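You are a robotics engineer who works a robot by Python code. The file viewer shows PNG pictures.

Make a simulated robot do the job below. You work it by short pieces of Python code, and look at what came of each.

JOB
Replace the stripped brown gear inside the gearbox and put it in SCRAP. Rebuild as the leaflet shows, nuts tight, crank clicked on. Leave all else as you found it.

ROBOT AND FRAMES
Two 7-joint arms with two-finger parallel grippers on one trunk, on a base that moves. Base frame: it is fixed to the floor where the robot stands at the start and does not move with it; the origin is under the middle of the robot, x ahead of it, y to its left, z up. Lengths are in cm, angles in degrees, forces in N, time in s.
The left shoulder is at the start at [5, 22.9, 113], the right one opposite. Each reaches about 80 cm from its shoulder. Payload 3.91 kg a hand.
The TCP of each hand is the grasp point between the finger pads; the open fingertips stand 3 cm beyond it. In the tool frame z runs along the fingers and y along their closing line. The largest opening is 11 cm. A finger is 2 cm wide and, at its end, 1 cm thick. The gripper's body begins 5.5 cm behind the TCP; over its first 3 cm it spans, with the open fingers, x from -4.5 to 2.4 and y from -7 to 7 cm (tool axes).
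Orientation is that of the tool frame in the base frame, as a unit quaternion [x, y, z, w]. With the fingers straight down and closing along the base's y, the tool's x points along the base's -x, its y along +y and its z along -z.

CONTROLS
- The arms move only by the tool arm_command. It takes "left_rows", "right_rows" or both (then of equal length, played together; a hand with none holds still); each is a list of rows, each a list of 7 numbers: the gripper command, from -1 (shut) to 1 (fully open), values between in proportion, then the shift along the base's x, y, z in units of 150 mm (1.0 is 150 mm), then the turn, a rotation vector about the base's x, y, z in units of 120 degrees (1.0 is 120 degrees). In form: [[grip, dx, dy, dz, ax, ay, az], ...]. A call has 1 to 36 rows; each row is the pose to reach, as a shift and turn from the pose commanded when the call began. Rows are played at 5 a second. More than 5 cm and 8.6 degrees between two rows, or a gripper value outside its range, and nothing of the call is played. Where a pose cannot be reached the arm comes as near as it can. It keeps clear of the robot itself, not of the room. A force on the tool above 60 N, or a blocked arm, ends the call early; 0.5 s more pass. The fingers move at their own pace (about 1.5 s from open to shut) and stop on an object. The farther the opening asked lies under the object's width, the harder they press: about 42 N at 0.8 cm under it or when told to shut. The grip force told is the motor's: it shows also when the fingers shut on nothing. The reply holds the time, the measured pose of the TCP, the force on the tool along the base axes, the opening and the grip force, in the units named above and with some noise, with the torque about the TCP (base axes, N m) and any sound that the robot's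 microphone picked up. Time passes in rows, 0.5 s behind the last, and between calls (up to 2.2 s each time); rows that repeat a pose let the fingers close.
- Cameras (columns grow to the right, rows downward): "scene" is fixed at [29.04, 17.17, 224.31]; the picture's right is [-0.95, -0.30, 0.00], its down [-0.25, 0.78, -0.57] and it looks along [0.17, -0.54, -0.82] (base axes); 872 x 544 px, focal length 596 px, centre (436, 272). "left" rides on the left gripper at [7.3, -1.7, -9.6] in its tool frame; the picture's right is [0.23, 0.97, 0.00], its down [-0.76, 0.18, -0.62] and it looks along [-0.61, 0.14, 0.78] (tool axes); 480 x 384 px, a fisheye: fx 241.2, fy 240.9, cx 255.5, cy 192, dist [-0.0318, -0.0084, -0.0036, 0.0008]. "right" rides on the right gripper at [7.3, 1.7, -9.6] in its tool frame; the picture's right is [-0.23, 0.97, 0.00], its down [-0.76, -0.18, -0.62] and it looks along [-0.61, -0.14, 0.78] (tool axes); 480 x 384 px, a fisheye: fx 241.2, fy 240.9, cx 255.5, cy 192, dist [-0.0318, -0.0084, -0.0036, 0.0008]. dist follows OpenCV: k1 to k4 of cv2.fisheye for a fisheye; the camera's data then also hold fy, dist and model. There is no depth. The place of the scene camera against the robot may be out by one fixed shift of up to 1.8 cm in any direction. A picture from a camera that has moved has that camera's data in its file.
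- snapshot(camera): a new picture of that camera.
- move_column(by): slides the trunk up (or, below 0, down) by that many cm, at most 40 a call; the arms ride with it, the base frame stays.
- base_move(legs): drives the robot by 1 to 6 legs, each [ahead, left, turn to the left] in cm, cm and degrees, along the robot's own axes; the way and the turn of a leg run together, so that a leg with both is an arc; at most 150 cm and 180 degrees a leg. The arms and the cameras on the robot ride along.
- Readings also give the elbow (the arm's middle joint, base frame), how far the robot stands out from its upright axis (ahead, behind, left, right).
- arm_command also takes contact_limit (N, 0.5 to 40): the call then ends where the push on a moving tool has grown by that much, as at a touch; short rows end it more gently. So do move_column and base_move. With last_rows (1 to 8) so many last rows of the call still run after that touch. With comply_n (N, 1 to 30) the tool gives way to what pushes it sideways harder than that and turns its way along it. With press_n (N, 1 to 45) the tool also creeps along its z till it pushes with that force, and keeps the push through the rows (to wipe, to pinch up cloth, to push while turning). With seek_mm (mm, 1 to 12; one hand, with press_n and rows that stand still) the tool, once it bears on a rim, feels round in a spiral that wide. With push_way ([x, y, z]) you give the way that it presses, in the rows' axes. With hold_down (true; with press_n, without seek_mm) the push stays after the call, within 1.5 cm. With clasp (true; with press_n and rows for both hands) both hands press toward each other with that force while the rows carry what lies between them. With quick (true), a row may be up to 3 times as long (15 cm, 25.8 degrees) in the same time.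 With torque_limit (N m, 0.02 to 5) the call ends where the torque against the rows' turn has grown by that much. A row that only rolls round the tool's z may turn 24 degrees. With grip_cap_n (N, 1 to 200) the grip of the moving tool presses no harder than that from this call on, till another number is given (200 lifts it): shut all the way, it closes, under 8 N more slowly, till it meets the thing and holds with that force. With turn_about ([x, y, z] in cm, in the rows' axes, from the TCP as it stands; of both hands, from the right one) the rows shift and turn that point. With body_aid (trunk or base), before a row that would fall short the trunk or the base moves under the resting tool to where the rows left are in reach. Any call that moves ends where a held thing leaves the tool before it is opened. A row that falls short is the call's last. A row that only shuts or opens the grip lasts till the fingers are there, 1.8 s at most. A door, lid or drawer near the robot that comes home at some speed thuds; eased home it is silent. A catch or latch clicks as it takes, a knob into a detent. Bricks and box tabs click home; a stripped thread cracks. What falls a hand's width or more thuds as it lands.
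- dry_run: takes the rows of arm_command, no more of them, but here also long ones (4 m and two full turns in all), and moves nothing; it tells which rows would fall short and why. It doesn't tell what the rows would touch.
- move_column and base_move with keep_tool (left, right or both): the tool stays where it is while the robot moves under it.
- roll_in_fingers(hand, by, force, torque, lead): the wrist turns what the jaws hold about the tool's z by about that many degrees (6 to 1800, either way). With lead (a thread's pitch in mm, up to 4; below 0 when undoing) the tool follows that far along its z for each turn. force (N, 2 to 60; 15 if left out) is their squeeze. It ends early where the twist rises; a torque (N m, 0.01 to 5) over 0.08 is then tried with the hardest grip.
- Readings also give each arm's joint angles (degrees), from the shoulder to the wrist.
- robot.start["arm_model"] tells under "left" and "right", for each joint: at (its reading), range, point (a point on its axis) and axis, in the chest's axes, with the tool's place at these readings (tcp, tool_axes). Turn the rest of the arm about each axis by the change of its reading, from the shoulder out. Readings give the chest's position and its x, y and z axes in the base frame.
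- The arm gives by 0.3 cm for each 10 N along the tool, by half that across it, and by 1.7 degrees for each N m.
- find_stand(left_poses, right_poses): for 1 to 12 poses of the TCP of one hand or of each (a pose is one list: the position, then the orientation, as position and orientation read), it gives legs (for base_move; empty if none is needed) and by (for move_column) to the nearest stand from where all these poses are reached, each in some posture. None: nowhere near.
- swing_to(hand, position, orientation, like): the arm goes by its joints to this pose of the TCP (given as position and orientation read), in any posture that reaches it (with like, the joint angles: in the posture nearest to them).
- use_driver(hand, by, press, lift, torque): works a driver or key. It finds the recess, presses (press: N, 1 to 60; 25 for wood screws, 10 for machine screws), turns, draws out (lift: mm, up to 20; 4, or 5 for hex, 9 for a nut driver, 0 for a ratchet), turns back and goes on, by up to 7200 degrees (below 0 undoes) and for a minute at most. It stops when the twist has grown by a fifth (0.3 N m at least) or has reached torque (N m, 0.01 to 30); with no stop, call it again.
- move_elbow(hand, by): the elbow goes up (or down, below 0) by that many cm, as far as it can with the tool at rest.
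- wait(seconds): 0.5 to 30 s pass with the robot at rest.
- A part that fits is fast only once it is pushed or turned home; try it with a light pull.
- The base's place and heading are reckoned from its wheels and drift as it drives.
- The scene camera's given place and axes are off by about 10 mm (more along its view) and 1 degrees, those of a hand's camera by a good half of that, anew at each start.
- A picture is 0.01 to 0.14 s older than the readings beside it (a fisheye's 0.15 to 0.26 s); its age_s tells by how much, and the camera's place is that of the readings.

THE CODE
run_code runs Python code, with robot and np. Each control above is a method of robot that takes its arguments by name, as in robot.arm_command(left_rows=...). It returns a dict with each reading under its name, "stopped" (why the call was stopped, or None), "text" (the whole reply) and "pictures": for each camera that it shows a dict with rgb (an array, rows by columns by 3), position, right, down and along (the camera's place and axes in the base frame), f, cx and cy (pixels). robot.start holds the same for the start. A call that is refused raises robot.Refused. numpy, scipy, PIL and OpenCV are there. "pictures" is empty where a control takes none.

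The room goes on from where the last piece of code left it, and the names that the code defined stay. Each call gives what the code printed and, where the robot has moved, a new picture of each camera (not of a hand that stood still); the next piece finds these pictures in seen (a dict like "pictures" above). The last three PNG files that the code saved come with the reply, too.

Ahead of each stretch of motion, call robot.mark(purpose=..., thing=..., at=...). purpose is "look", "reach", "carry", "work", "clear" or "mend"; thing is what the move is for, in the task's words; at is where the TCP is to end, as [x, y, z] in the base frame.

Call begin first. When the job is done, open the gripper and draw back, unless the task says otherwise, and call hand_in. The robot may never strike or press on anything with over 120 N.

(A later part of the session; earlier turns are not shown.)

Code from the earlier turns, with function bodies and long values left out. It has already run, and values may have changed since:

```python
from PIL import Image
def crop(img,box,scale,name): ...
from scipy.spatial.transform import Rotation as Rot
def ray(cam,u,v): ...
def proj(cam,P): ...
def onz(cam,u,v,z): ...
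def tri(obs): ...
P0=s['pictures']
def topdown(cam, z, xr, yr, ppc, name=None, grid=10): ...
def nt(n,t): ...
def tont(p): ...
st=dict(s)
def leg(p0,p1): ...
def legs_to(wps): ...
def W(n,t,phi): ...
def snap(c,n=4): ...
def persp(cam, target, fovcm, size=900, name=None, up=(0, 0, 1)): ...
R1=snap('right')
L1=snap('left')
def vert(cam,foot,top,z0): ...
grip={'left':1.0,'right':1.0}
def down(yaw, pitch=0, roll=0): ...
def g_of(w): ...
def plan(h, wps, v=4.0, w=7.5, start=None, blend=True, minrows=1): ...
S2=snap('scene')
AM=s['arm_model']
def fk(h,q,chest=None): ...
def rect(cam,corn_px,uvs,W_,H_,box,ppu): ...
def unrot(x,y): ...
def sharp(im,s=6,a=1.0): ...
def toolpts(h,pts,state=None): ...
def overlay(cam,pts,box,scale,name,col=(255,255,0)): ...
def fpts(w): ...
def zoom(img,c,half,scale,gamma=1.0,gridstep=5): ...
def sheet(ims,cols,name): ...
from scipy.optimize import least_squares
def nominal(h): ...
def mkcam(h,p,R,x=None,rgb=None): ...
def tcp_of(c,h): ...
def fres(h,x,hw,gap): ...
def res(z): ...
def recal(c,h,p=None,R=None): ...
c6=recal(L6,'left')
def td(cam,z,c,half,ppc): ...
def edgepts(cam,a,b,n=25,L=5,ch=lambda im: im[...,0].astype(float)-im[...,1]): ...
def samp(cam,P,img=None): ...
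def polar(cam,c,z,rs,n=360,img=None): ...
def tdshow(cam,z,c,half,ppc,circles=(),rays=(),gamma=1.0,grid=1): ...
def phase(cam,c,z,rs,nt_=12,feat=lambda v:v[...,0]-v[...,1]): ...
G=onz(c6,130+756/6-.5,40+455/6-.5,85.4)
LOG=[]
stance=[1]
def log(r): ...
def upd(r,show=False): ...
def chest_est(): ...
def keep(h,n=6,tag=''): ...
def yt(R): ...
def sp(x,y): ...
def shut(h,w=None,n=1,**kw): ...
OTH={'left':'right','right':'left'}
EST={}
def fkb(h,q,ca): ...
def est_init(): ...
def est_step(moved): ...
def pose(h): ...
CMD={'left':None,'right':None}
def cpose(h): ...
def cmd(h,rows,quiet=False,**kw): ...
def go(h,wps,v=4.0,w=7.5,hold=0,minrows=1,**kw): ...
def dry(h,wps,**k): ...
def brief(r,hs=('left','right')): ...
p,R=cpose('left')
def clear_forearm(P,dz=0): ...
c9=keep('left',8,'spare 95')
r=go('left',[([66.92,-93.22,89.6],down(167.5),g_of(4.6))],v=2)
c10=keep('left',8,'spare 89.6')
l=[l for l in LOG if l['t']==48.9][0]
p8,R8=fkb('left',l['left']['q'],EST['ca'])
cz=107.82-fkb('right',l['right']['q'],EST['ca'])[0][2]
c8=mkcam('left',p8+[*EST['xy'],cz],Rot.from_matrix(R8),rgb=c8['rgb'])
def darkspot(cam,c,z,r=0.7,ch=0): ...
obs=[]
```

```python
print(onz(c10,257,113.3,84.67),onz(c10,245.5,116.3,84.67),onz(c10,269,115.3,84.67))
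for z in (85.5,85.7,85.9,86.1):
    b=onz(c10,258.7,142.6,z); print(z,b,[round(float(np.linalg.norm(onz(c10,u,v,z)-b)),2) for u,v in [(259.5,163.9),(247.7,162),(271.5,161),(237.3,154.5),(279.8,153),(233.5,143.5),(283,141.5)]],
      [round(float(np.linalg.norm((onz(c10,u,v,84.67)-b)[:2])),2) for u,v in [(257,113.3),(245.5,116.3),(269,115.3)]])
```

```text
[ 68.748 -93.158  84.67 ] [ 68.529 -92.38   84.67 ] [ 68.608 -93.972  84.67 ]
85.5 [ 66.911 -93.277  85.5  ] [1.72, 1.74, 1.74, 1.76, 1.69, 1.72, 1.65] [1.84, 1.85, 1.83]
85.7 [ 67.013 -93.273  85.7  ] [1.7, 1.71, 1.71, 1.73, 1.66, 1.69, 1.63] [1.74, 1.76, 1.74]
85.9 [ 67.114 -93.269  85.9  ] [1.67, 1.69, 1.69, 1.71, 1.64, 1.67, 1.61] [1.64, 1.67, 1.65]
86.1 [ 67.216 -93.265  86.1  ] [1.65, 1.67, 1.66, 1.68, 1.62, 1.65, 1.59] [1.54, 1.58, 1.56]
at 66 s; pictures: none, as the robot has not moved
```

```python
robot.mark(purpose='reach',thing='spare gear',at=[67.05,-93.28,88.2])
r=go('left',[([67.07,-93.29,88.1],down(168),g_of(4.0))],v=1.0)
r=shut('left',None,3,grip_cap_n=25)
c11=keep('left',6,'spare gripped')
if 3.1<r['left_width']<3.6:
    robot.mark(purpose='carry',thing='spare gear',at=[72,-80,104])
    p,R=cpose('left')
    r=go('left',[(p+[0,0,6],None,None),([76,-80,105],down(160),None)],v=3.5)
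    c12=keep('left',6,'spare held')
    Image.fromarray(np.hstack([zoom(c11['rgb'],(259,150),45,8,0.7),zoom(c12['rgb'],(259,150),45,8,0.7)])).save('a.png')
```

```text
t=66.6 stopped=None
 left: p=[ 67.01 -93.25  88.21] (read [66.99, -93.31, 88.11]) yaw=167.9 tilt=0.2 F=[-0.9, 0.0, 0.4] T=[-0.03, -0.02, 0.01] w=4.0 gf=0.0 q=[108.2, 45.8, -131.2, 83.2, -72.7, 64.5, -138.3]
  est-cmd [-0.06  0.04  0.11]
t=67.8 stopped=None
 left: p=[ 67.01 -93.3   88.22] (read [67.01, -93.33, 88.11]) yaw=168.0 tilt=0.2 F=[-0.6, -0.4, -0.1] T=[0.0, 0.0, -0.02] w=3.24 gf=24.2 q=[108.3, 45.9, -131.3, 83.3, -72.7, 64.4, -138.3]
  * left_mean force: [-0.08, -0.32, 0.29]
  est-cmd [-0.06 -0.01  0.12]
t=70.0 stopped=None
 left: p=[ 76.04 -80.06 105.08] (read [76.05, -80.08, 105.12]) yaw=160.3 tilt=0.4 F=[1.4, -0.6, -0.5] T=[-0.02, 0.0, -0.01] w=3.24 gf=24.3 q=[119.2, 33.8, -112.8, 90.3, -66.4, 85.0, -124.3]
  est-cmd [ 0.04 -0.06  0.08]
at 70 s; pictures: scene, left, a.png
```

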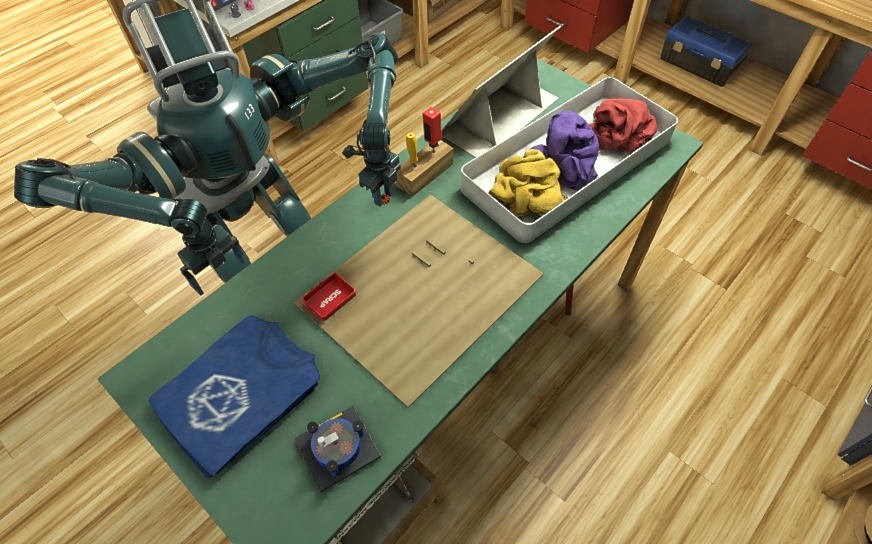

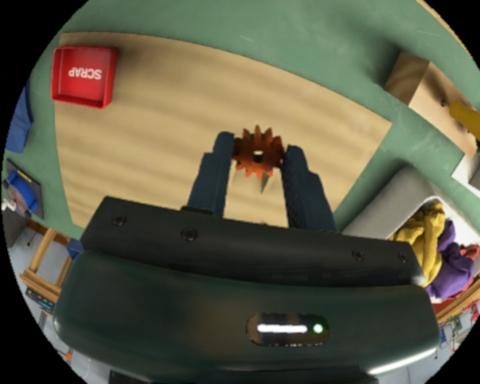

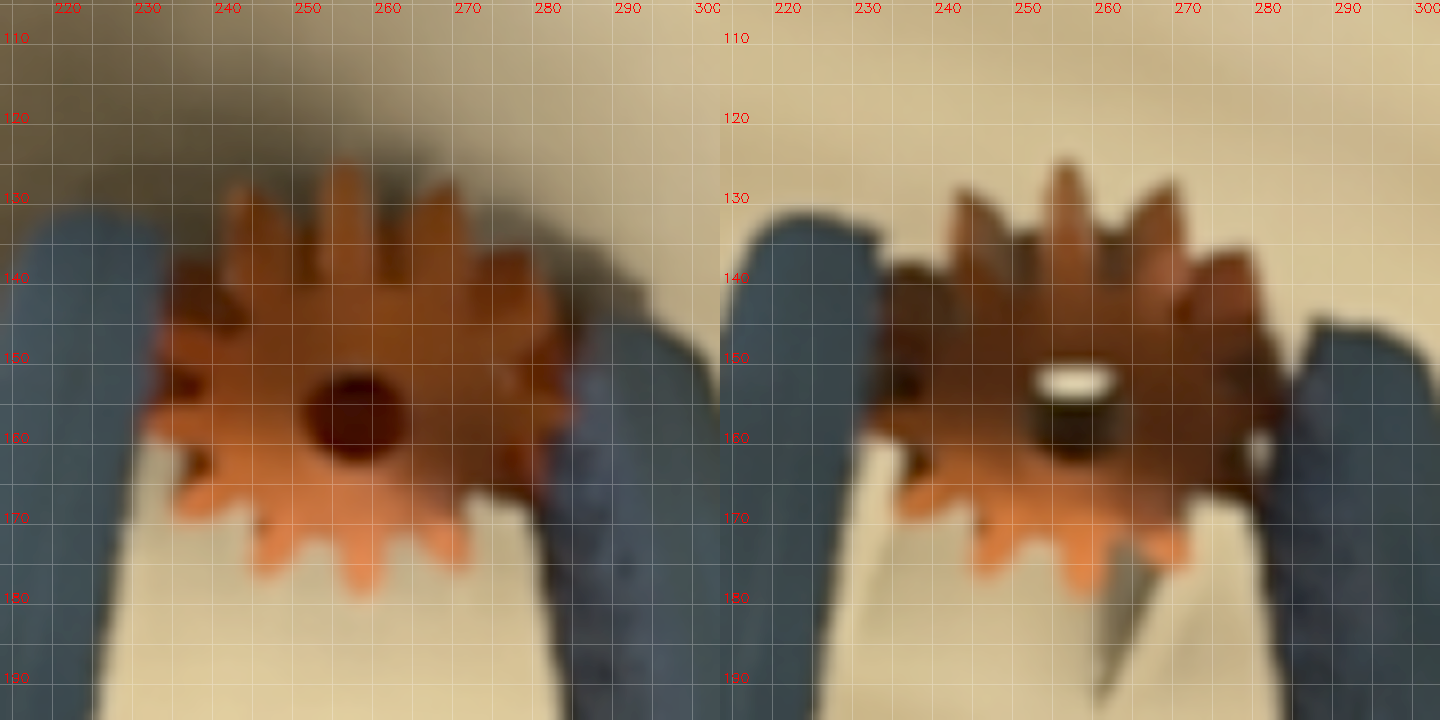

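```python
S9=snap('scene',4)
Image.fromarray(np.hstack([zoom(S2['rgb'],(275,185),85,4.5,gridstep=10),zoom(S9['rgb'],(255,215),85,4.5,gridstep=10)])).save('a.png')
Image.fromarray(np.hstack([zoom(S9['rgb'],(390,490),54,6,gridstep=10),zoom(P0['right']['rgb'],(285,105),54,6,gridstep=10)])).save('b.png')
```

```text
at 70 s; pictures: a.png, b.png
```

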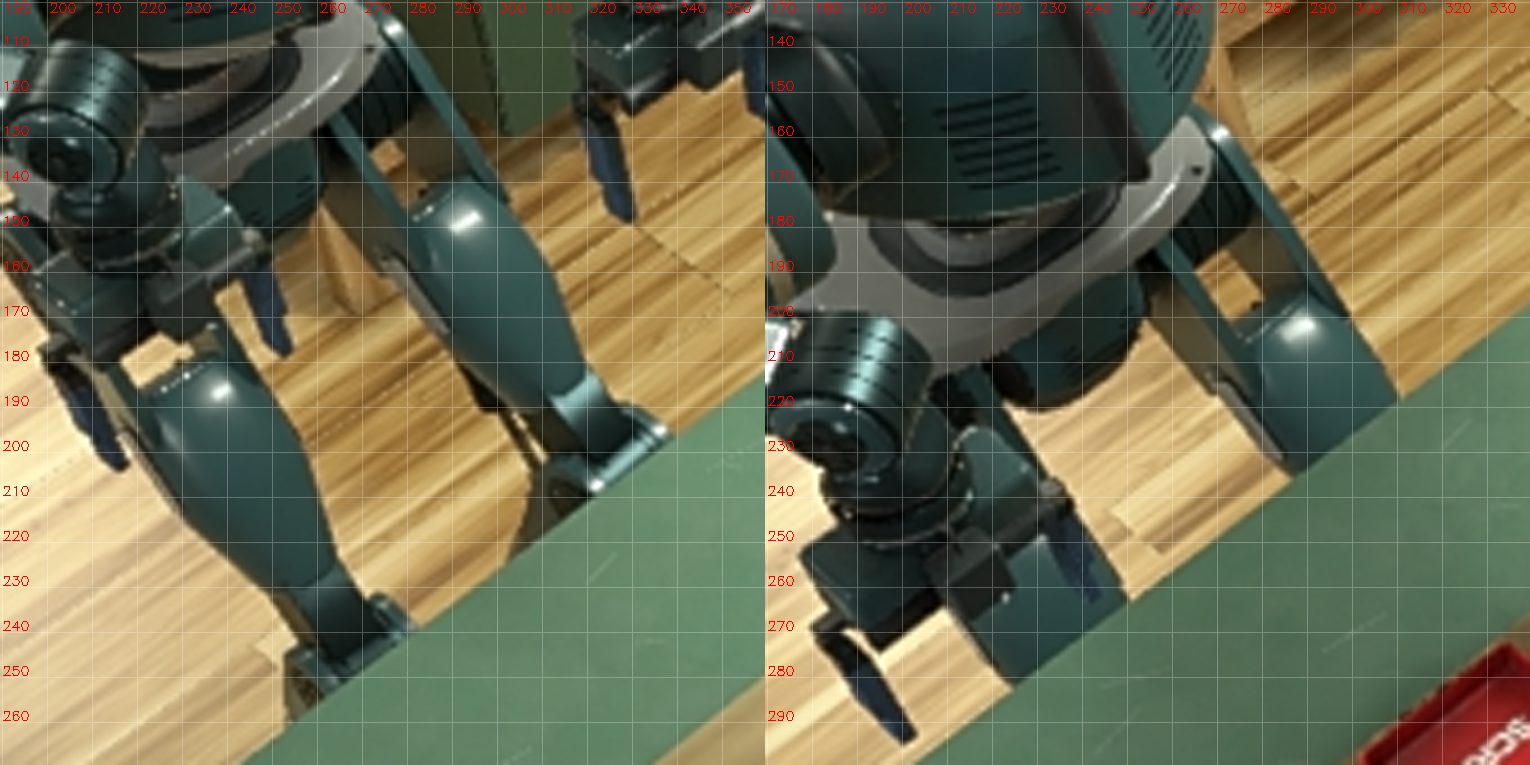

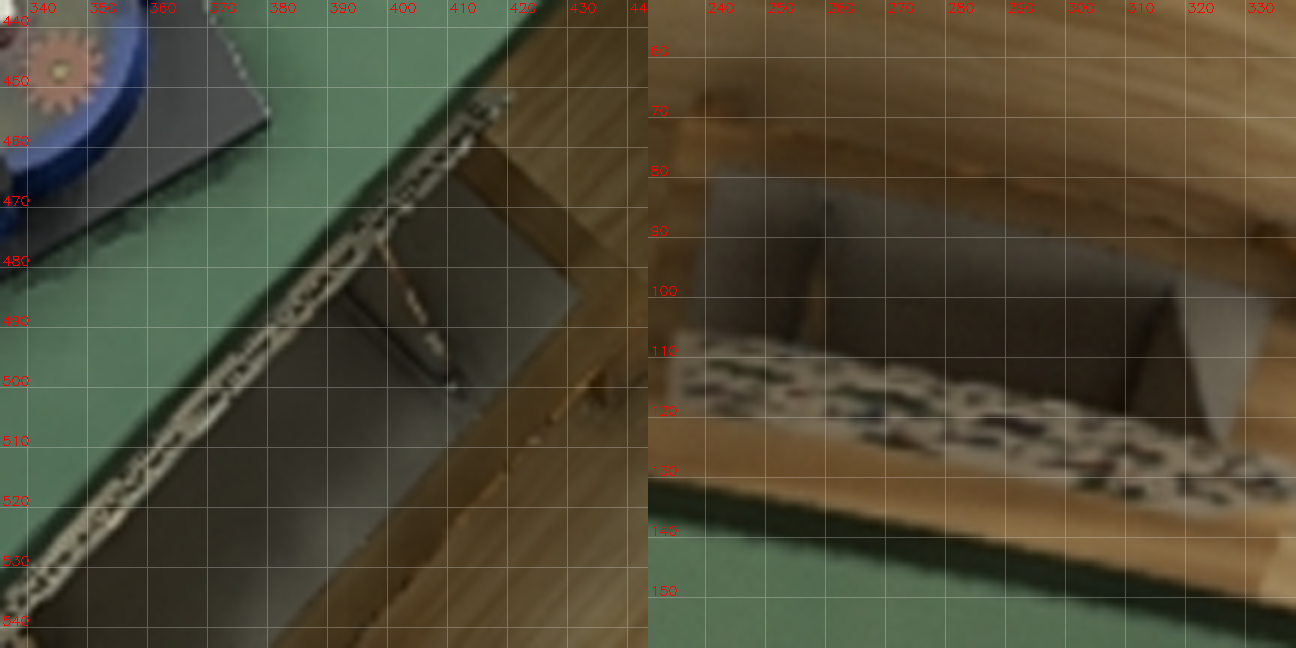

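```python
def inrobot(cam,xyh):
    Rz=Rot.from_euler('z',-xyh[2],degrees=True); c=dict(cam)
    c['position']=Rz.apply(np.array(cam['position'])-[xyh[0],xyh[1],0])
    for k in ('right','down','along'): c[k]=Rz.apply(cam[k])
    return c
a_=inrobot(S2,[138.34,-111.53,155.4]); b_=inrobot(S9,[127.78,-86.0,154.8])
print('knee',tri([(a_,292,148),(b_,289,202)]),'hip',tri([(a_,277,107),(b_,270,159)]))
print('ankle',onz(a_,330,201,8),onz(a_,330,201,12))
P,e=tri([(S9,421,451),(P0['right'],234,106)]); print('cab top corner',P,tont(P),e)
P,e=tri([(S9,432,485),(P0['right'],241,79)]); print('cab low corner',P,tont(P),e)
print(tont(onz(S9,436,502,0)),tont(onz(P0['right'],243,67,0)))
print('table edge',tont(onz(S9,338,525,84.3)),tont(onz(S9,420,442,84.3)))
r1=recal(R1,'right'); l1=recal(L1,'left')
print('table corner',tri([(r1,437.5,79),(l1,259,41.5)]),tont(tri([(r1,437.5,79),(l1,259,41.5)])[0]))
for nm,a,b in [('nut near',(320,162),(86,93)),('nut right',(255,191),(49,107)),('planet',(286,171),(70,96))]:
    P,e=tri([(r1,*a),(l1,*b)]); print(nm,P,tont(P),e)
```

```text
knee (array([-3.076, 17.565, 61.168]), [[0.2, 0.1], [-0.3, -0.0]]) hip (array([-11.141,  20.005,  75.283]), [[-1.1, -0.3], [1.2, 0.4]])
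ankle [-12.659  35.391   8.   ] [-9.596 33.413 12.   ]
cab top corner [ 51.288 -36.767  47.746] [62.021 11.647] [[-1.4, -4.1], [2.5, -3.3]]
cab low corner [ 48.359 -35.788  18.   ] [58.953 11.997] [[-3.1, -4.1], [1.3, -3.7]]
[55.451 11.747] [58.161 12.776]
table edge [ 54.391 -21.35 ] [53.864  4.387]
table corner (array([68.139, 11.256, 83.211]), [[-0.0, 0.1], [0.1, -0.1]]) [ 56.998 -38.998]
nut near [ 65.743 -15.307  89.344] [ 66.052 -13.912] [[-0.1, 0.5], [0.2, -0.4]]
nut right [ 63.835 -25.287  89.604] [68.541 -4.061] [[0.1, -0.6], [-0.2, 0.5]]
planet [ 64.577 -20.158  88.277] [67.046 -9.022] [[0.1, -0.5], [-0.2, 0.4]]
at 70 s; pictures: none, as the robot has not moved
```

```python
L=legs_to([W(168,-30,-180),W(148,-73,-140),W(88,-86,-90),W(29,-77,-35),W(18,-36,0),W(24,-10,0)]); print(L)
robot.mark(purpose='carry',thing='spare gear',at=[*nt(73,-26),105])
r=robot.base_move(legs=L); stance[0]=3; upd(r); est_init(); CMD.update(left=None,right=None); brief(r); print(r['robot x, y, heading'],tont(r['robot x, y, heading']))
```

```text
[[-15.72, -53.97, 0.3], [4.17, -48.22, 40.0], [14.02, -61.82, 50.0], [-20.02, -58.72, 55.0], [1.87, -43.08, 35.0], [6.0, -26.0, 0.0]]
t=96.6 stopped=None
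 left: p=[ 76.35  -6.82 104.97] (read [76.38, -6.84, 105.02]) yaw=-21.1 tilt=0.3 F=[-0.1, 0.0, 0.2] T=[-0.02, 0.0, -0.02] w=3.24 gf=24.4 q=[119.1, 33.8, -112.8, 90.2, -66.4, 84.9, -124.4]
 right: p=[ 47.39 -42.48 107.78] (read [47.38, -42.46, 107.76]) yaw=-26.1 tilt=0.0 F=[0.9, 0.6, 0.1] T=[0.03, -0.03, -0.01] w=10.98 gf=0.0 q=[-21.9, 133.7, 28.6, 113.3, -52.6, 74.9, -142.4]
  * cut short: leg 4
[24.09, 0.05, -26.3] [ 21.812 -10.226]
at 97 s; pictures: scene, right, left
```

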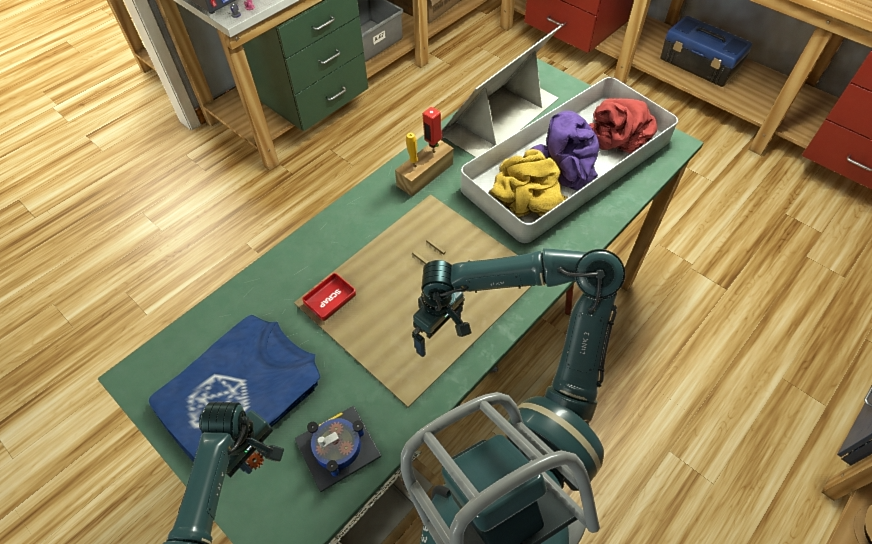

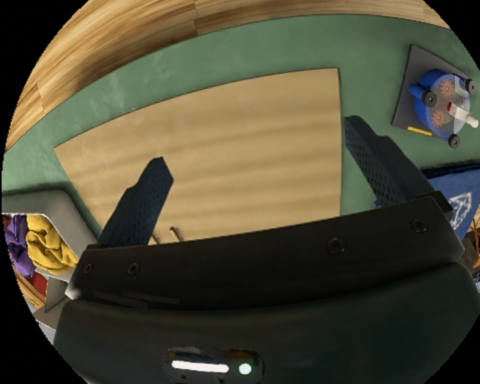

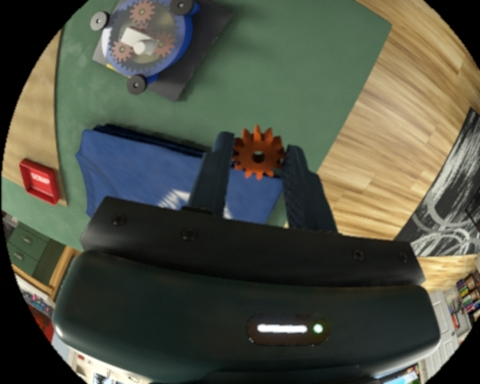

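```python
ra=keep('right',6,'arrive'); la=keep('left',6,'arrive')
print('edge',[tont(onz(ra,u,v,84.3)) for u,v in [(240,27),(330,14),(430,24)]],'corner',tont(onz(la,392,26,84.3)))
print('mat',tont(onz(ra,338,68,84.67)),tont(onz(ra,54,147,84.67)))
for nm,a,b in [('nut right',(429.5,100),(99,20)),('nut far',(454,141.5),(136,84)),('knob',(472,121),(141,47))]:
    P,e=tri([(ra,*a),(la,*b)]); print(nm,P,tont(P),e)
print('scrap',[tont(onz(la,u,v,87)) for u,v in [(24,160),(53,173),(57,203),(30,193)]])
Image.fromarray(tdshow(ra,84.6,(62,-45),38,13,grid=10)).save('a.png')
Image.fromarray(tdshow(la,89.5,(66,-19),10,45)).save('b.png')
```

```text
edge [array([53.241, 18.347]), array([53.473,  6.305]), array([ 54.303, -11.376])] corner [ 56.096 -40.615]
mat [61.462  6.796] [58.199 59.748]
nut right [ 61.628 -22.733  90.048] [65.462 -5.442] [[0.1, -1.2], [-0.7, 1.3]]
nut far [ 71.516 -19.855  90.053] [ 73.207 -12.229] [[0.0, -0.4], [-0.3, 0.5]]
knob [ 67.54  -16.651  92.751] [ 68.249 -13.452] [[-0.0, 0.1], [0.1, -0.2]]
scrap [array([91.991, 18.876]), array([93.106,  8.506]), array([101.663,  10.116]), array([101.842,  20.712])]
at 97 s; pictures: a.png, b.png
```

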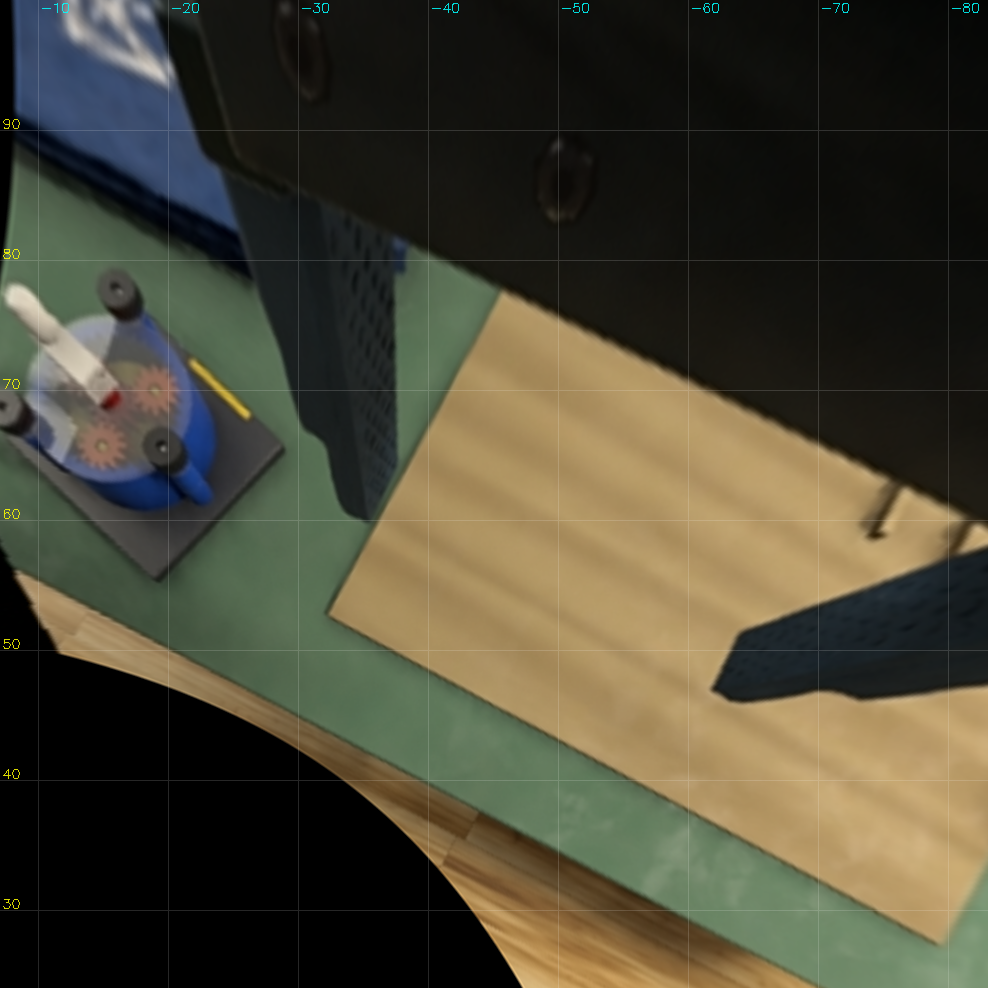

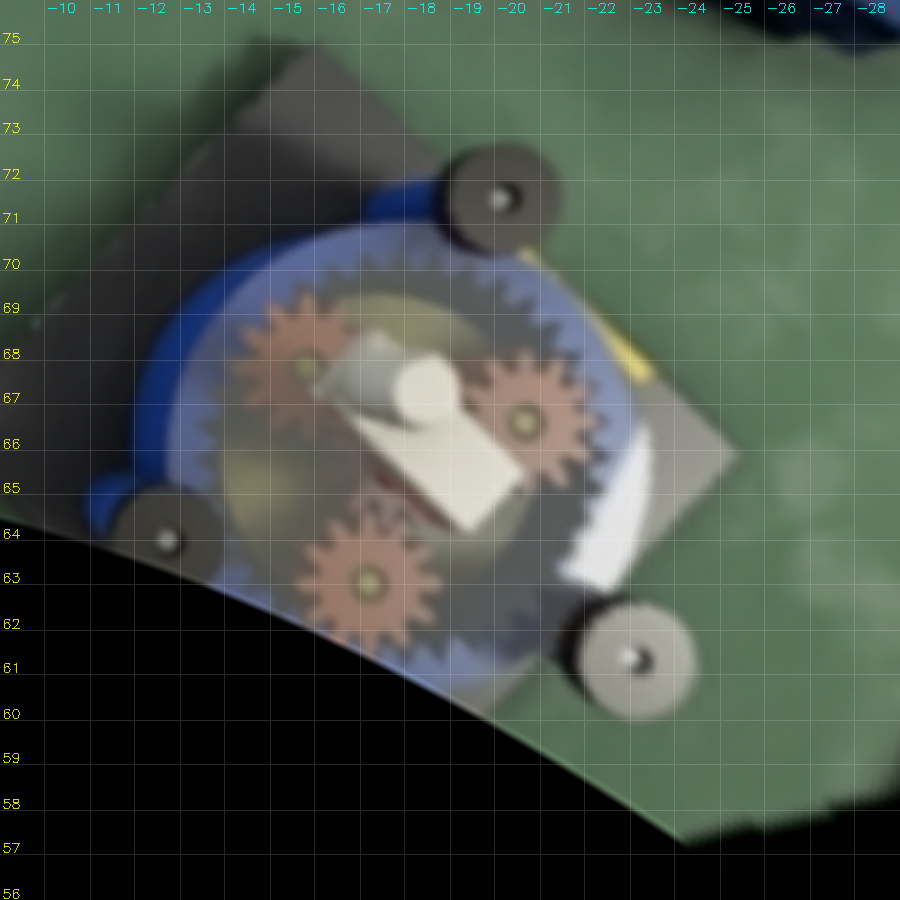

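```python
def both(wl,wr,v=4.0,w=7.5,**kw):
    rl=plan('left',wl,v,w,start=cpose('left')); rr=plan('right',wr,v,w,start=cpose('right'))
    n=max(len(rl),len(rr))
    rl=plan('left',wl,v,w,start=cpose('left'),minrows=n); rr=plan('right',wr,v,w,start=cpose('right'),minrows=n)
    d=robot.dry_run(left_rows=rl,right_rows=rr); print(d['text'])
    if 'every row' not in d['text']: return None
    c0={h:cpose(h) for h in OTH}
    r=robot.arm_command(left_rows=rl,right_rows=rr,**kw); upd(r); est_init()
    for h,rows in (('left',rl),('right',rr)):
        grip[h]=rows[-1][0]
        CMD[h]=None if r['stopped'] else (c0[h][0]+15*np.array(rows[-1][1:4]),Rot.from_rotvec(np.radians(120*np.array(rows[-1][4:7])))*c0[h][1])
    brief(r); return r
robot.mark(purpose='reach',thing='crank',at=[65.7,-18.3,92])
L=legs_to([W(31.3,-3,-1.5)]); print(L)
r=robot.base_move(legs=L); stance[0]=4; upd(r); est_init(); CMD.update(left=None,right=None); brief(r); print(r['robot x, y, heading'],tont(r['robot x, y, heading']))
print(tont(pose('left')[0]),tont(pose('right')[0]))
```

```text
[[9.66, -6.99, -0.2]]
t=100.1 stopped=stopped in leg 1: the robot was blocked (the scanner: something stands in the base's way); the commanded pose is now the measured one
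 left: p=[ 77.96 -10.26 104.96] (read [77.98, -10.22, 104.99]) yaw=-21.1 tilt=0.3 F=[0.5, 0.4, -0.7] T=[-0.01, -0.02, 0.01] w=3.24 gf=24.7 q=[119.1, 33.8, -112.8, 90.2, -66.4, 84.9, -124.4]
 right: p=[ 48.96 -45.88 107.75] (read [48.97, -45.94, 107.77]) yaw=-26.2 tilt=0.1 F=[1.1, -0.4, 0.4] T=[0.0, -0.01, -0.04] w=10.98 gf=0.0 q=[-21.9, 133.7, 28.6, 113.3, -52.6, 74.9, -142.4]
[26.11, -3.42, -26.3] [25.109 -7.935]
[ 74.997 -23.646] [63.763 20.892]
at 100 s; pictures: scene, right, left
```

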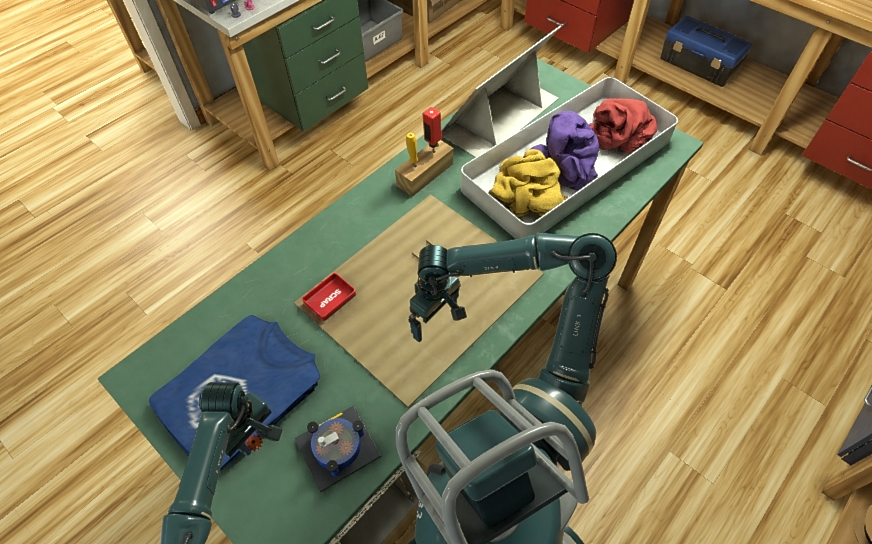

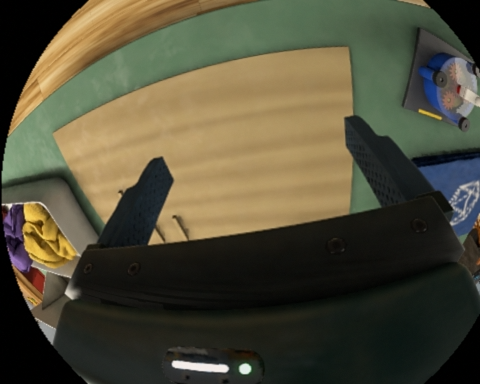

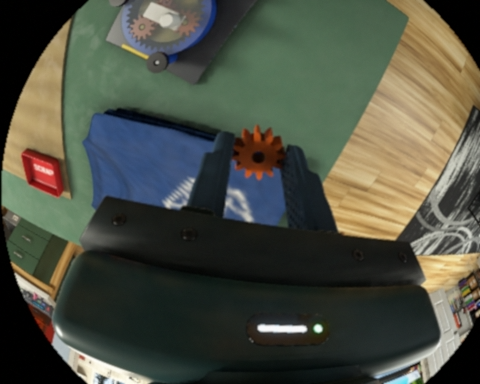

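```python
robot.mark(purpose='reach',thing='crank',at=[65.7,-18.3,92])
r=robot.base_move(legs=[[-0.3,-4.5,0]]); stance[0]=5; upd(r); est_init(); CMD.update(left=None,right=None); brief(r); print(r['robot x, y, heading'],tont(r['robot x, y, heading']))
rb=keep('right',6,'stand'); lb=keep('left',6,'stand')
pl=pose('left')[0]
r=both([([*nt(72,-39),103],down(-20),None)],[([61.5,-22.0,106],None,g_of(9)),([64.5,-19.5,101],down(-40),g_of(9))])
if r: 
    r1=keep('right',10,'over box'); 
    Image.fromarray(tdshow(r1,88.7,(65.7,-18.3),9,60,gamma=0.8)).save('a.png')
```

```text
t=101.4 stopped=None
 left: p=[ 75.72 -14.04 104.98] (read [75.74, -14.11, 105.01]) yaw=-21.1 tilt=0.4 F=[0.4, -1.0, 0.5] T=[0.01, 0.0, -0.02] w=3.24 gf=24.8 q=[119.1, 33.8, -112.8, 90.2, -66.4, 84.9, -124.4]
 right: p=[ 46.71 -49.65 107.75] (read [46.69, -49.6, 107.78]) yaw=-26.2 tilt=0.1 F=[-0.1, -0.6, 0.6] T=[-0.03, -0.03, 0.02] w=10.98 gf=0.0 q=[-21.9, 133.7, 28.6, 113.3, -52.6, 74.9, -142.4]
[24.06, -7.11, -26.3] [24.811 -3.724]
right hand would fall short: row 6, 7, 8, 9, 10, 11, 12 (row 6: joint 1, 2 at its end (1 is at the shoulder); short by 2.3 cm and 0.0 degrees; another posture of the arm reaches the last pose; with body_aid the robot looks for a place from which the rows are in reach)
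at 101 s; pictures: scene, right, left
```

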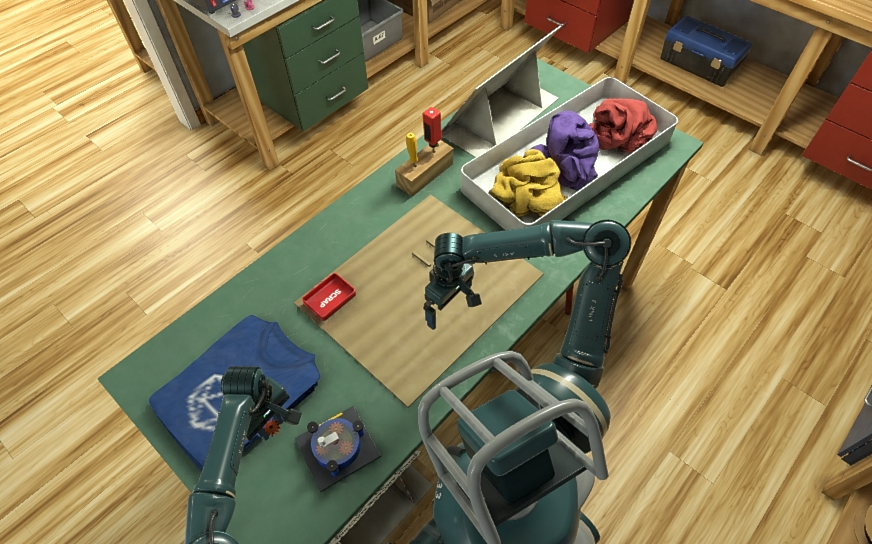

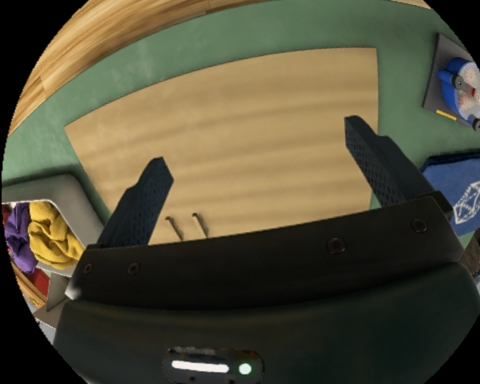

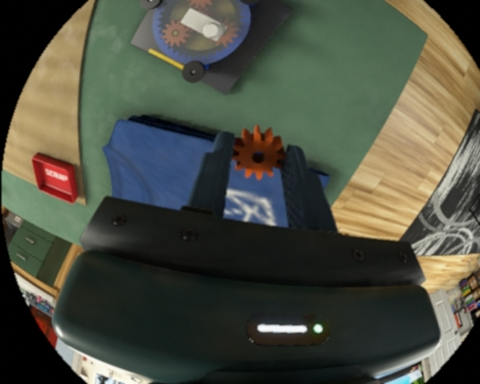

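```python
def chest(): return (np.array([*EST['xy'],EST['cz']]),EST['ca'])
def ik(h,p,R,q0,wq=0.002):
    rg=np.array(AM[h]['range']); Rm=R.as_matrix()
    def f(q):
        P,M,_=fk(h,q,chest()); return np.r_[P-p,np.degrees(Rot.from_matrix(M@Rm.T).as_rotvec())*0.3,wq*(q-q0)]
    q=least_squares(f,np.clip(q0,rg[:,0]+1,rg[:,1]-1),bounds=(rg[:,0],rg[:,1])).x
    return q,np.linalg.norm(f(q)[:6]),fk(h,q,chest())[2][3]
rng=np.random.default_rng(0)
tgt=np.array([64.5,-19.5,104.])
for q0 in ([110,20,100,80,80,90,0],[110,20,-100,80,80,90,0],[110,20,100,80,-80,90,0],[110,20,100,80,80,-90,0],[110,20,100,80,-80,-90,0],[110,20,-100,80,-80,90,0]):
    print(q0,*[np.round(x,1) for x in ik('right',tgt,down(-40),np.array(q0,float))])
crop(lb['rgb'],(120,0,300,110),7,'a.png')
```

```text
[110, 20, 100, 80, 80, 90, 0] [105.4 -23.  147.   20.8  60.2 112.5 172. ] 20.1 [ 48.8 -32.6 119.6]
[110, 20, -100, 80, 80, 90, 0] [ 134.1   -7.2 -126.4   83.4  -35.3   65.6 -103.7] 0.0 [ 41.3 -35.1 133.9]
[110, 20, 100, 80, -80, 90, 0] [105.4 -23.  147.   20.8  60.2 112.5 172. ] 20.1 [ 48.8 -32.6 119.6]
[110, 20, 100, 80, 80, -90, 0] [  89.5  -23.   147.     2.   164.  -115.    25.1] 32.0 [ 49.3 -32.9 111.6]
[110, 20, 100, 80, -80, -90, 0] [  99.   -23.   147.     2.  -121.  -115.    42.2] 14.2 [ 49.2 -32.8 116.4]
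[110, 20, -100, 80, -80, 90, 0] [103.5   2.7 -88.8  83.4 -76.8  93.3 -85. ] 0.0 [ 45.7 -42.9 120.8]
at 101 s; pictures: a.png
```

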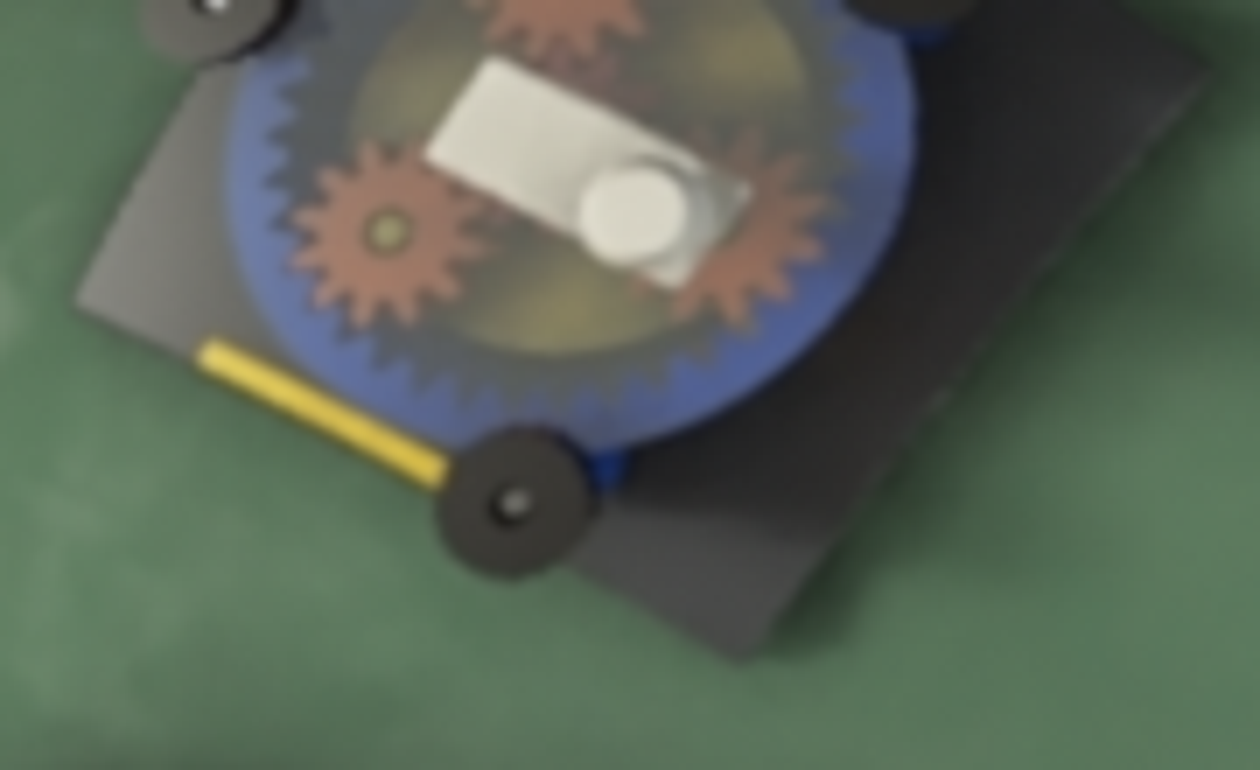

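```python
pk=[*nt(72,-39),103]
robot.mark(purpose='clear',thing='spare gear',at=pk)
r=go('left',[(pk,down(-20),None)])
robot.mark(purpose='reach',thing='crank',at=[65.7,-18.3,92.5])
tgt=np.array([64.3,-19.5,103.]); q,e,_=ik('right',tgt,down(-55),np.array([105,3,-90,83,-77,93,-70.])); print(q,e)
r=robot.swing_to(hand='right',position=tgt.tolist(),orientation=down(-55).as_quat().tolist(),like=q.tolist()); upd(r); est_step('right'); CMD['right']=None; brief(r)
r1=keep('right',10,'over box')
Image.fromarray(tdshow(r1,88.7,(65.7,-18.3),9,60,gamma=0.8)).save('a.png')
```

```text
t=103.3 stopped=None
 left: p=[ 81.69   4.96 103.04] (read [81.72, 4.91, 103.05]) yaw=-20.1 tilt=0.3 F=[-0.3, -1.1, 0.8] T=[-0.01, -0.01, 0.03] w=3.24 gf=24.7 q=[122.9, 61.8, -118.5, 94.6, -74.8, 89.9, -144.9]
  est-cmd [-0.04  0.04  0.04]
[103.3     3.048 -90.258  84.555 -76.819  91.703 -69.562] 4.498240096350607e-05
Traceback (most recent call last):
  File "code42", line 7, in <module>
    r=robot.swing_to(hand='right',position=tgt.tolist(),orientation=down(-55).as_quat().tolist(),like=q.tolist()); upd(r); est_step('right'); CMD['right']=None; brief(r)
Refused: it found no way there; nothing moved
at 103 s; pictures: scene, left
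```

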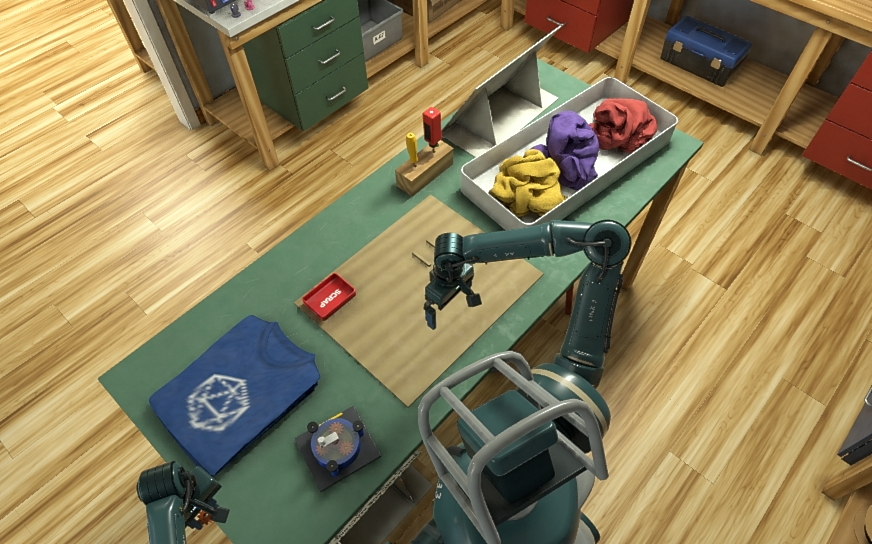

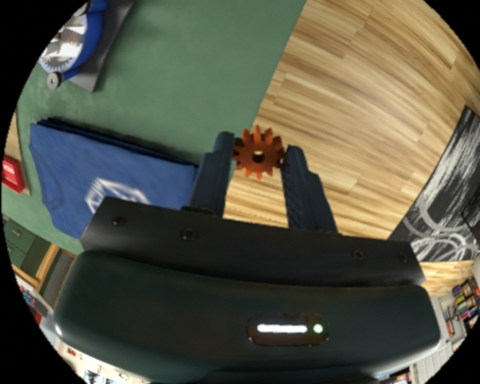

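```python
q0=np.array(st['right_joint angles']); p0=pose('right')[0]
def swingdev(q1):
    Ps=np.array([fk('right',q0+(q1-q0)*k,chest())[0] for k in np.linspace(0,1,21)]); a,b=Ps[0],Ps[-1]
    kk=np.clip((Ps-a)@(b-a)/max((b-a)@(b-a),1e-6),0,1); d=np.linalg.norm(Ps-a-kk[:,None]*(b-a),axis=1)
    return round(d.max(),1),round(Ps[:,2].min(),1),np.round(tont(Ps[d.argmax()]))
print(swingdev(q))
for n_,t_,z_ in [(66,-8,106),(66,5,106),(66,15,106),(66,25,106),(62,35,106)]:
  for j1 in (70,90,110):
    tg=np.array([*nt(n_,t_),z_]); qq,e,el=ik('right',tg,down(-55),np.array([j1,30,-j1+10,95,-77,93,-90.]))
    print(n_,t_,np.round(qq),round(e,2),np.round(el),swingdev(qq))
```

```text
(np.float64(12.5), np.float64(98.2), array([63., 37.]))
66 -8 [ 93.   3. -72.  87. -88. 108. -67.] 0.0 [ 46. -44. 116.] (np.float64(13.2), np.float64(98.0), array([62., 38.]))
66 -8 [102.   5. -83.  87. -79.  99. -68.] 0.0 [ 45. -44. 120.] (np.float64(12.4), np.float64(99.6), array([63., 37.]))
66 -8 [111.   6. -94.  87. -69.  90. -71.] 0.0 [ 44. -44. 124.] (np.float64(11.6), np.float64(101.0), array([63., 37.]))
66 5 [ 89.  25. -67. 103. -86. 112. -73.] 0.0 [ 39. -53. 114.] (np.float64(12.3), np.float64(100.0), array([60., 37.]))
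66 5 [100.  28. -81. 103. -78. 101. -74.] 0.0 [ 38. -54. 119.] (np.float64(11.8), np.float64(101.0), array([61., 37.]))
66 5 [112.  29. -96. 103. -70.  91. -77.] 0.0 [ 36. -53. 124.] (np.float64(11.2), np.float64(102.0), array([61., 36.]))
66 15 [ 86.  42. -63. 109. -85. 114. -83.] 0.0 [ 32. -58. 113.] (np.float64(12.9), np.float64(101.3), array([59., 37.]))
66 15 [ 99.  45. -79. 109. -78. 104. -85.] 0.0 [ 30. -59. 117.] (np.float64(12.6), np.float64(101.8), array([59., 37.]))
66 15 [113.  45. -97. 109. -72.  94. -88.] 0.0 [ 29. -58. 122.] (np.float64(12.3), np.float64(102.1), array([60., 37.]))
66 25 [ 83.  57. -59. 109. -86. 115. -99.] 0.0 [ 24. -61. 112.] (np.float64(14.6), np.float64(102.7), array([58., 39.]))
66 25 [  97.   60.  -77.  109.  -80.  107. -100.] 0.0 [ 22. -61. 116.] (np.float64(14.7), np.float64(102.5), array([58., 39.]))
66 25 [ 114.   60.  -98.  109.  -75.   98. -102.] 0.0 [ 21. -60. 120.] (np.float64(14.6), np.float64(102.1), array([58., 39.]))
62 35 [  77.   75.  -53.  111.  -84.  114. -115.] 0.0 [ 14. -61. 113.] (np.float64(7.8), np.float64(104.8), array([57., 41.]))
62 35 [  96.   77.  -75.  111.  -81.  109. -116.] 0.0 [ 13. -61. 115.] (np.float64(8.5), np.float64(104.1), array([57., 41.]))
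62 35 [ 116.   77.  -97.  111.  -78.  104. -116.] 0.0 [ 12. -60. 117.] (np.float64(9.0), np.float64(103.3), array([56., 42.]))
at 103 s; pictures: none, as the robot has not moved
```

```python
robot.mark(purpose='reach',thing='crank',at=[65.7,-18.3,92.5])
done=False
for tg,j1 in [([64.3,-19.5,103.],115),([64.3,-19.5,103.],125),([*nt(66,5),104],115),([*nt(66,20),104],112),([*nt(63,30),105],105)]:
    tg=np.array(tg); qq,e,el=ik('right',tg,down(-55),np.array([j1,10,-j1+10,90,-70,90,-75.])); print(np.round(qq),swingdev(qq))
    try:
        r=robot.swing_to(hand='right',position=tg.tolist(),orientation=down(-55).as_quat().tolist(),like=qq.tolist()); done=True; break
    except robot.Refused as ex: print(ex)
if done:
    upd(r); est_step('right'); CMD['right']=None; brief(r)
    r1=keep('right',10,'over box')
    Image.fromarray(tdshow(r1,88.7,(65.7,-18.3),9,60,gamma=0.8)).save('a.png')
```

```text
[ 112.    2. -100.   85.  -68.   84.  -72.] (np.float64(11.7), np.float64(99.7), array([63., 37.]))
it found no way there; nothing moved
[ 116.    1. -105.   85.  -62.   80.  -74.] (np.float64(11.3), np.float64(100.4), array([63., 36.]))
it found no way there; nothing moved
[ 115.   28. -102.  105.  -69.   85.  -78.] (np.float64(11.0), np.float64(101.3), array([61., 36.]))
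it found no way there; nothing moved
[ 115.   53. -103.  111.  -74.   91.  -95.] (np.float64(13.3), np.float64(100.9), array([59., 38.]))
t=108.2 stopped=None
 left: p=[ 81.72   4.91 103.04] (read [81.74, 4.91, 103.04]) yaw=-20.1 tilt=0.3 F=[-0.6, 0.4, 0.1] T=[-0.02, 0.01, 0.01] w=3.24 gf=23.9 q=[123.2, 61.7, -118.4, 94.5, -74.7, 90.1, -144.9]
 right: p=[ 51.29 -45.99 103.93] (read [51.42, -46.02, 104.04]) yaw=-55.0 tilt=0.1 F=[-0.4, 0.2, 0.3] T=[0.0, 0.0, 0.01] w=10.98 gf=0.1 q=[112.0, 53.6, -98.8, 111.0, -74.6, 93.9, -94.3]
at 108 s; pictures: scene, right, a.png
```

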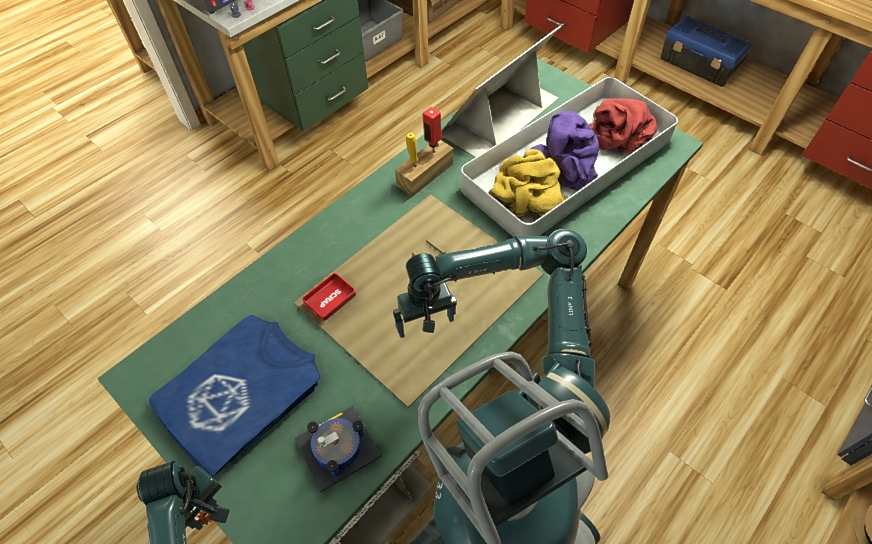

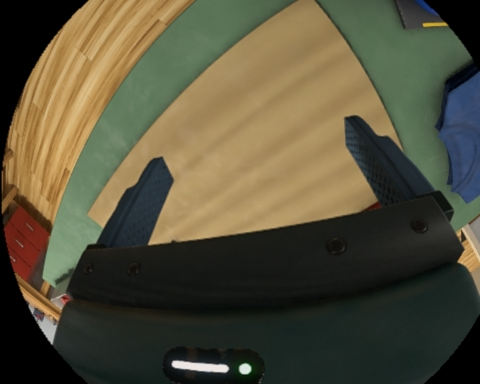

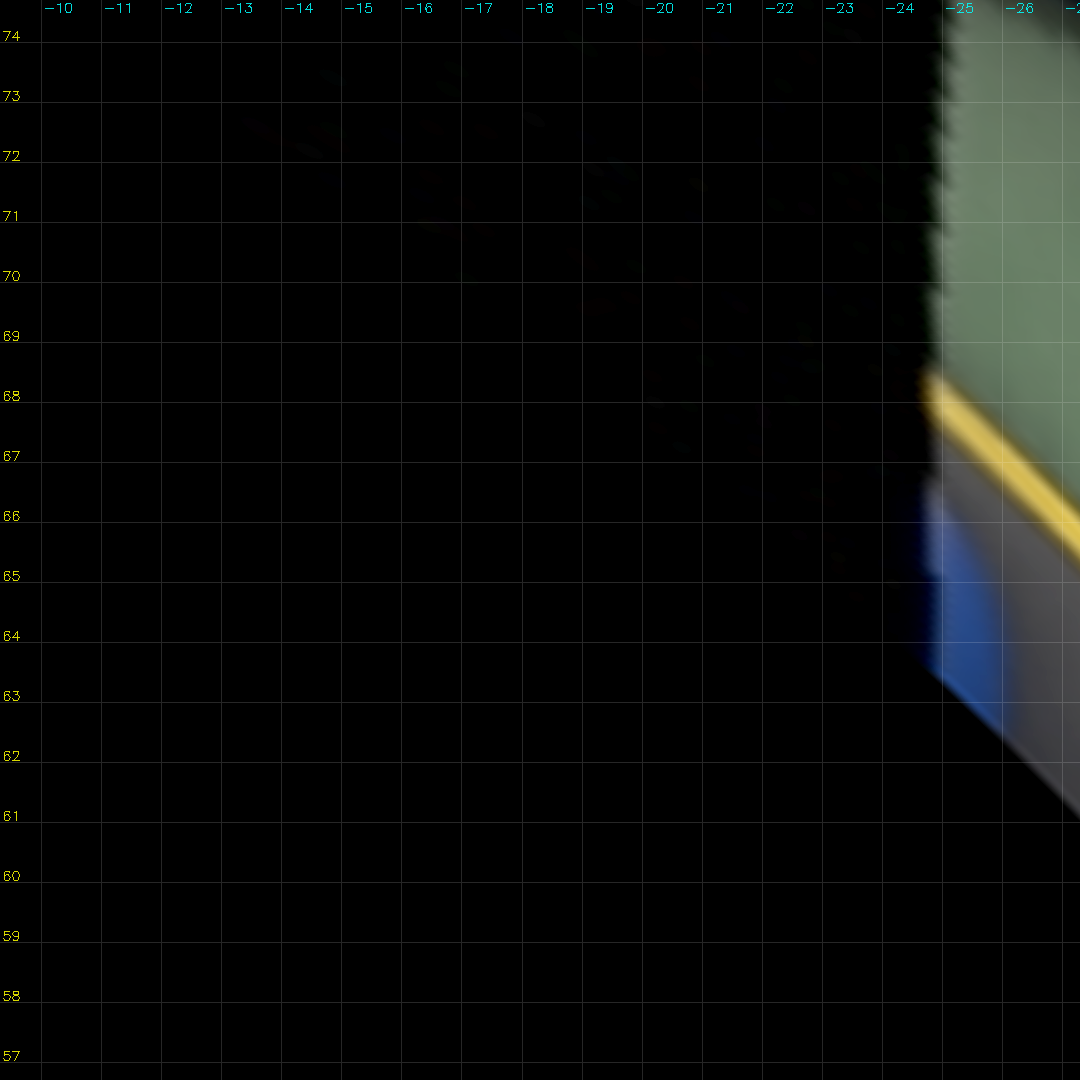

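```python
robot.mark(purpose='reach',thing='crank',at=[65.7,-18.3,92.5])
r=go('right',[([64.8,-20.0,98.5],down(-80),None)])
r1=keep('right',10,'over box')
Image.fromarray(tdshow(r1,88.7,(65.7,-18.3),9,60,gamma=0.8)).save('a.png')
r=go('right',[([65.7,-18.3,97.3],down(-133),g_of(7))])
r2=keep('right',10,'over crank')
Image.fromarray(tdshow(r2,88.7,(65.7,-18.3),9,60,gamma=0.8)).save('b.png')
```

```text
t=110.4 stopped=None
 right: p=[ 64.77 -19.91  98.52] (read [64.76, -19.97, 98.44]) yaw=-79.9 tilt=0.3 F=[0.0, -0.1, -0.4] T=[-0.02, 0.01, -0.01] w=10.98 gf=0.0 q=[104.4, 2.5, -99.8, 85.1, -74.9, 82.7, -46.0]
  est-cmd [-0.03  0.09  0.02]
t=113.1 stopped=None
 right: p=[ 65.72 -18.24  97.39] (read [65.7, -18.3, 97.37]) yaw=-132.9 tilt=0.3 F=[-0.5, -0.3, 0.0] T=[0.0, -0.01, 0.01] w=7.0 gf=0.0 q=[106.4, -1.8, -104.5, 81.6, -71.5, 78.3, 6.1]
  est-cmd [0.02 0.06 0.09]
at 113 s; pictures: scene, right, a.png, b.png
```

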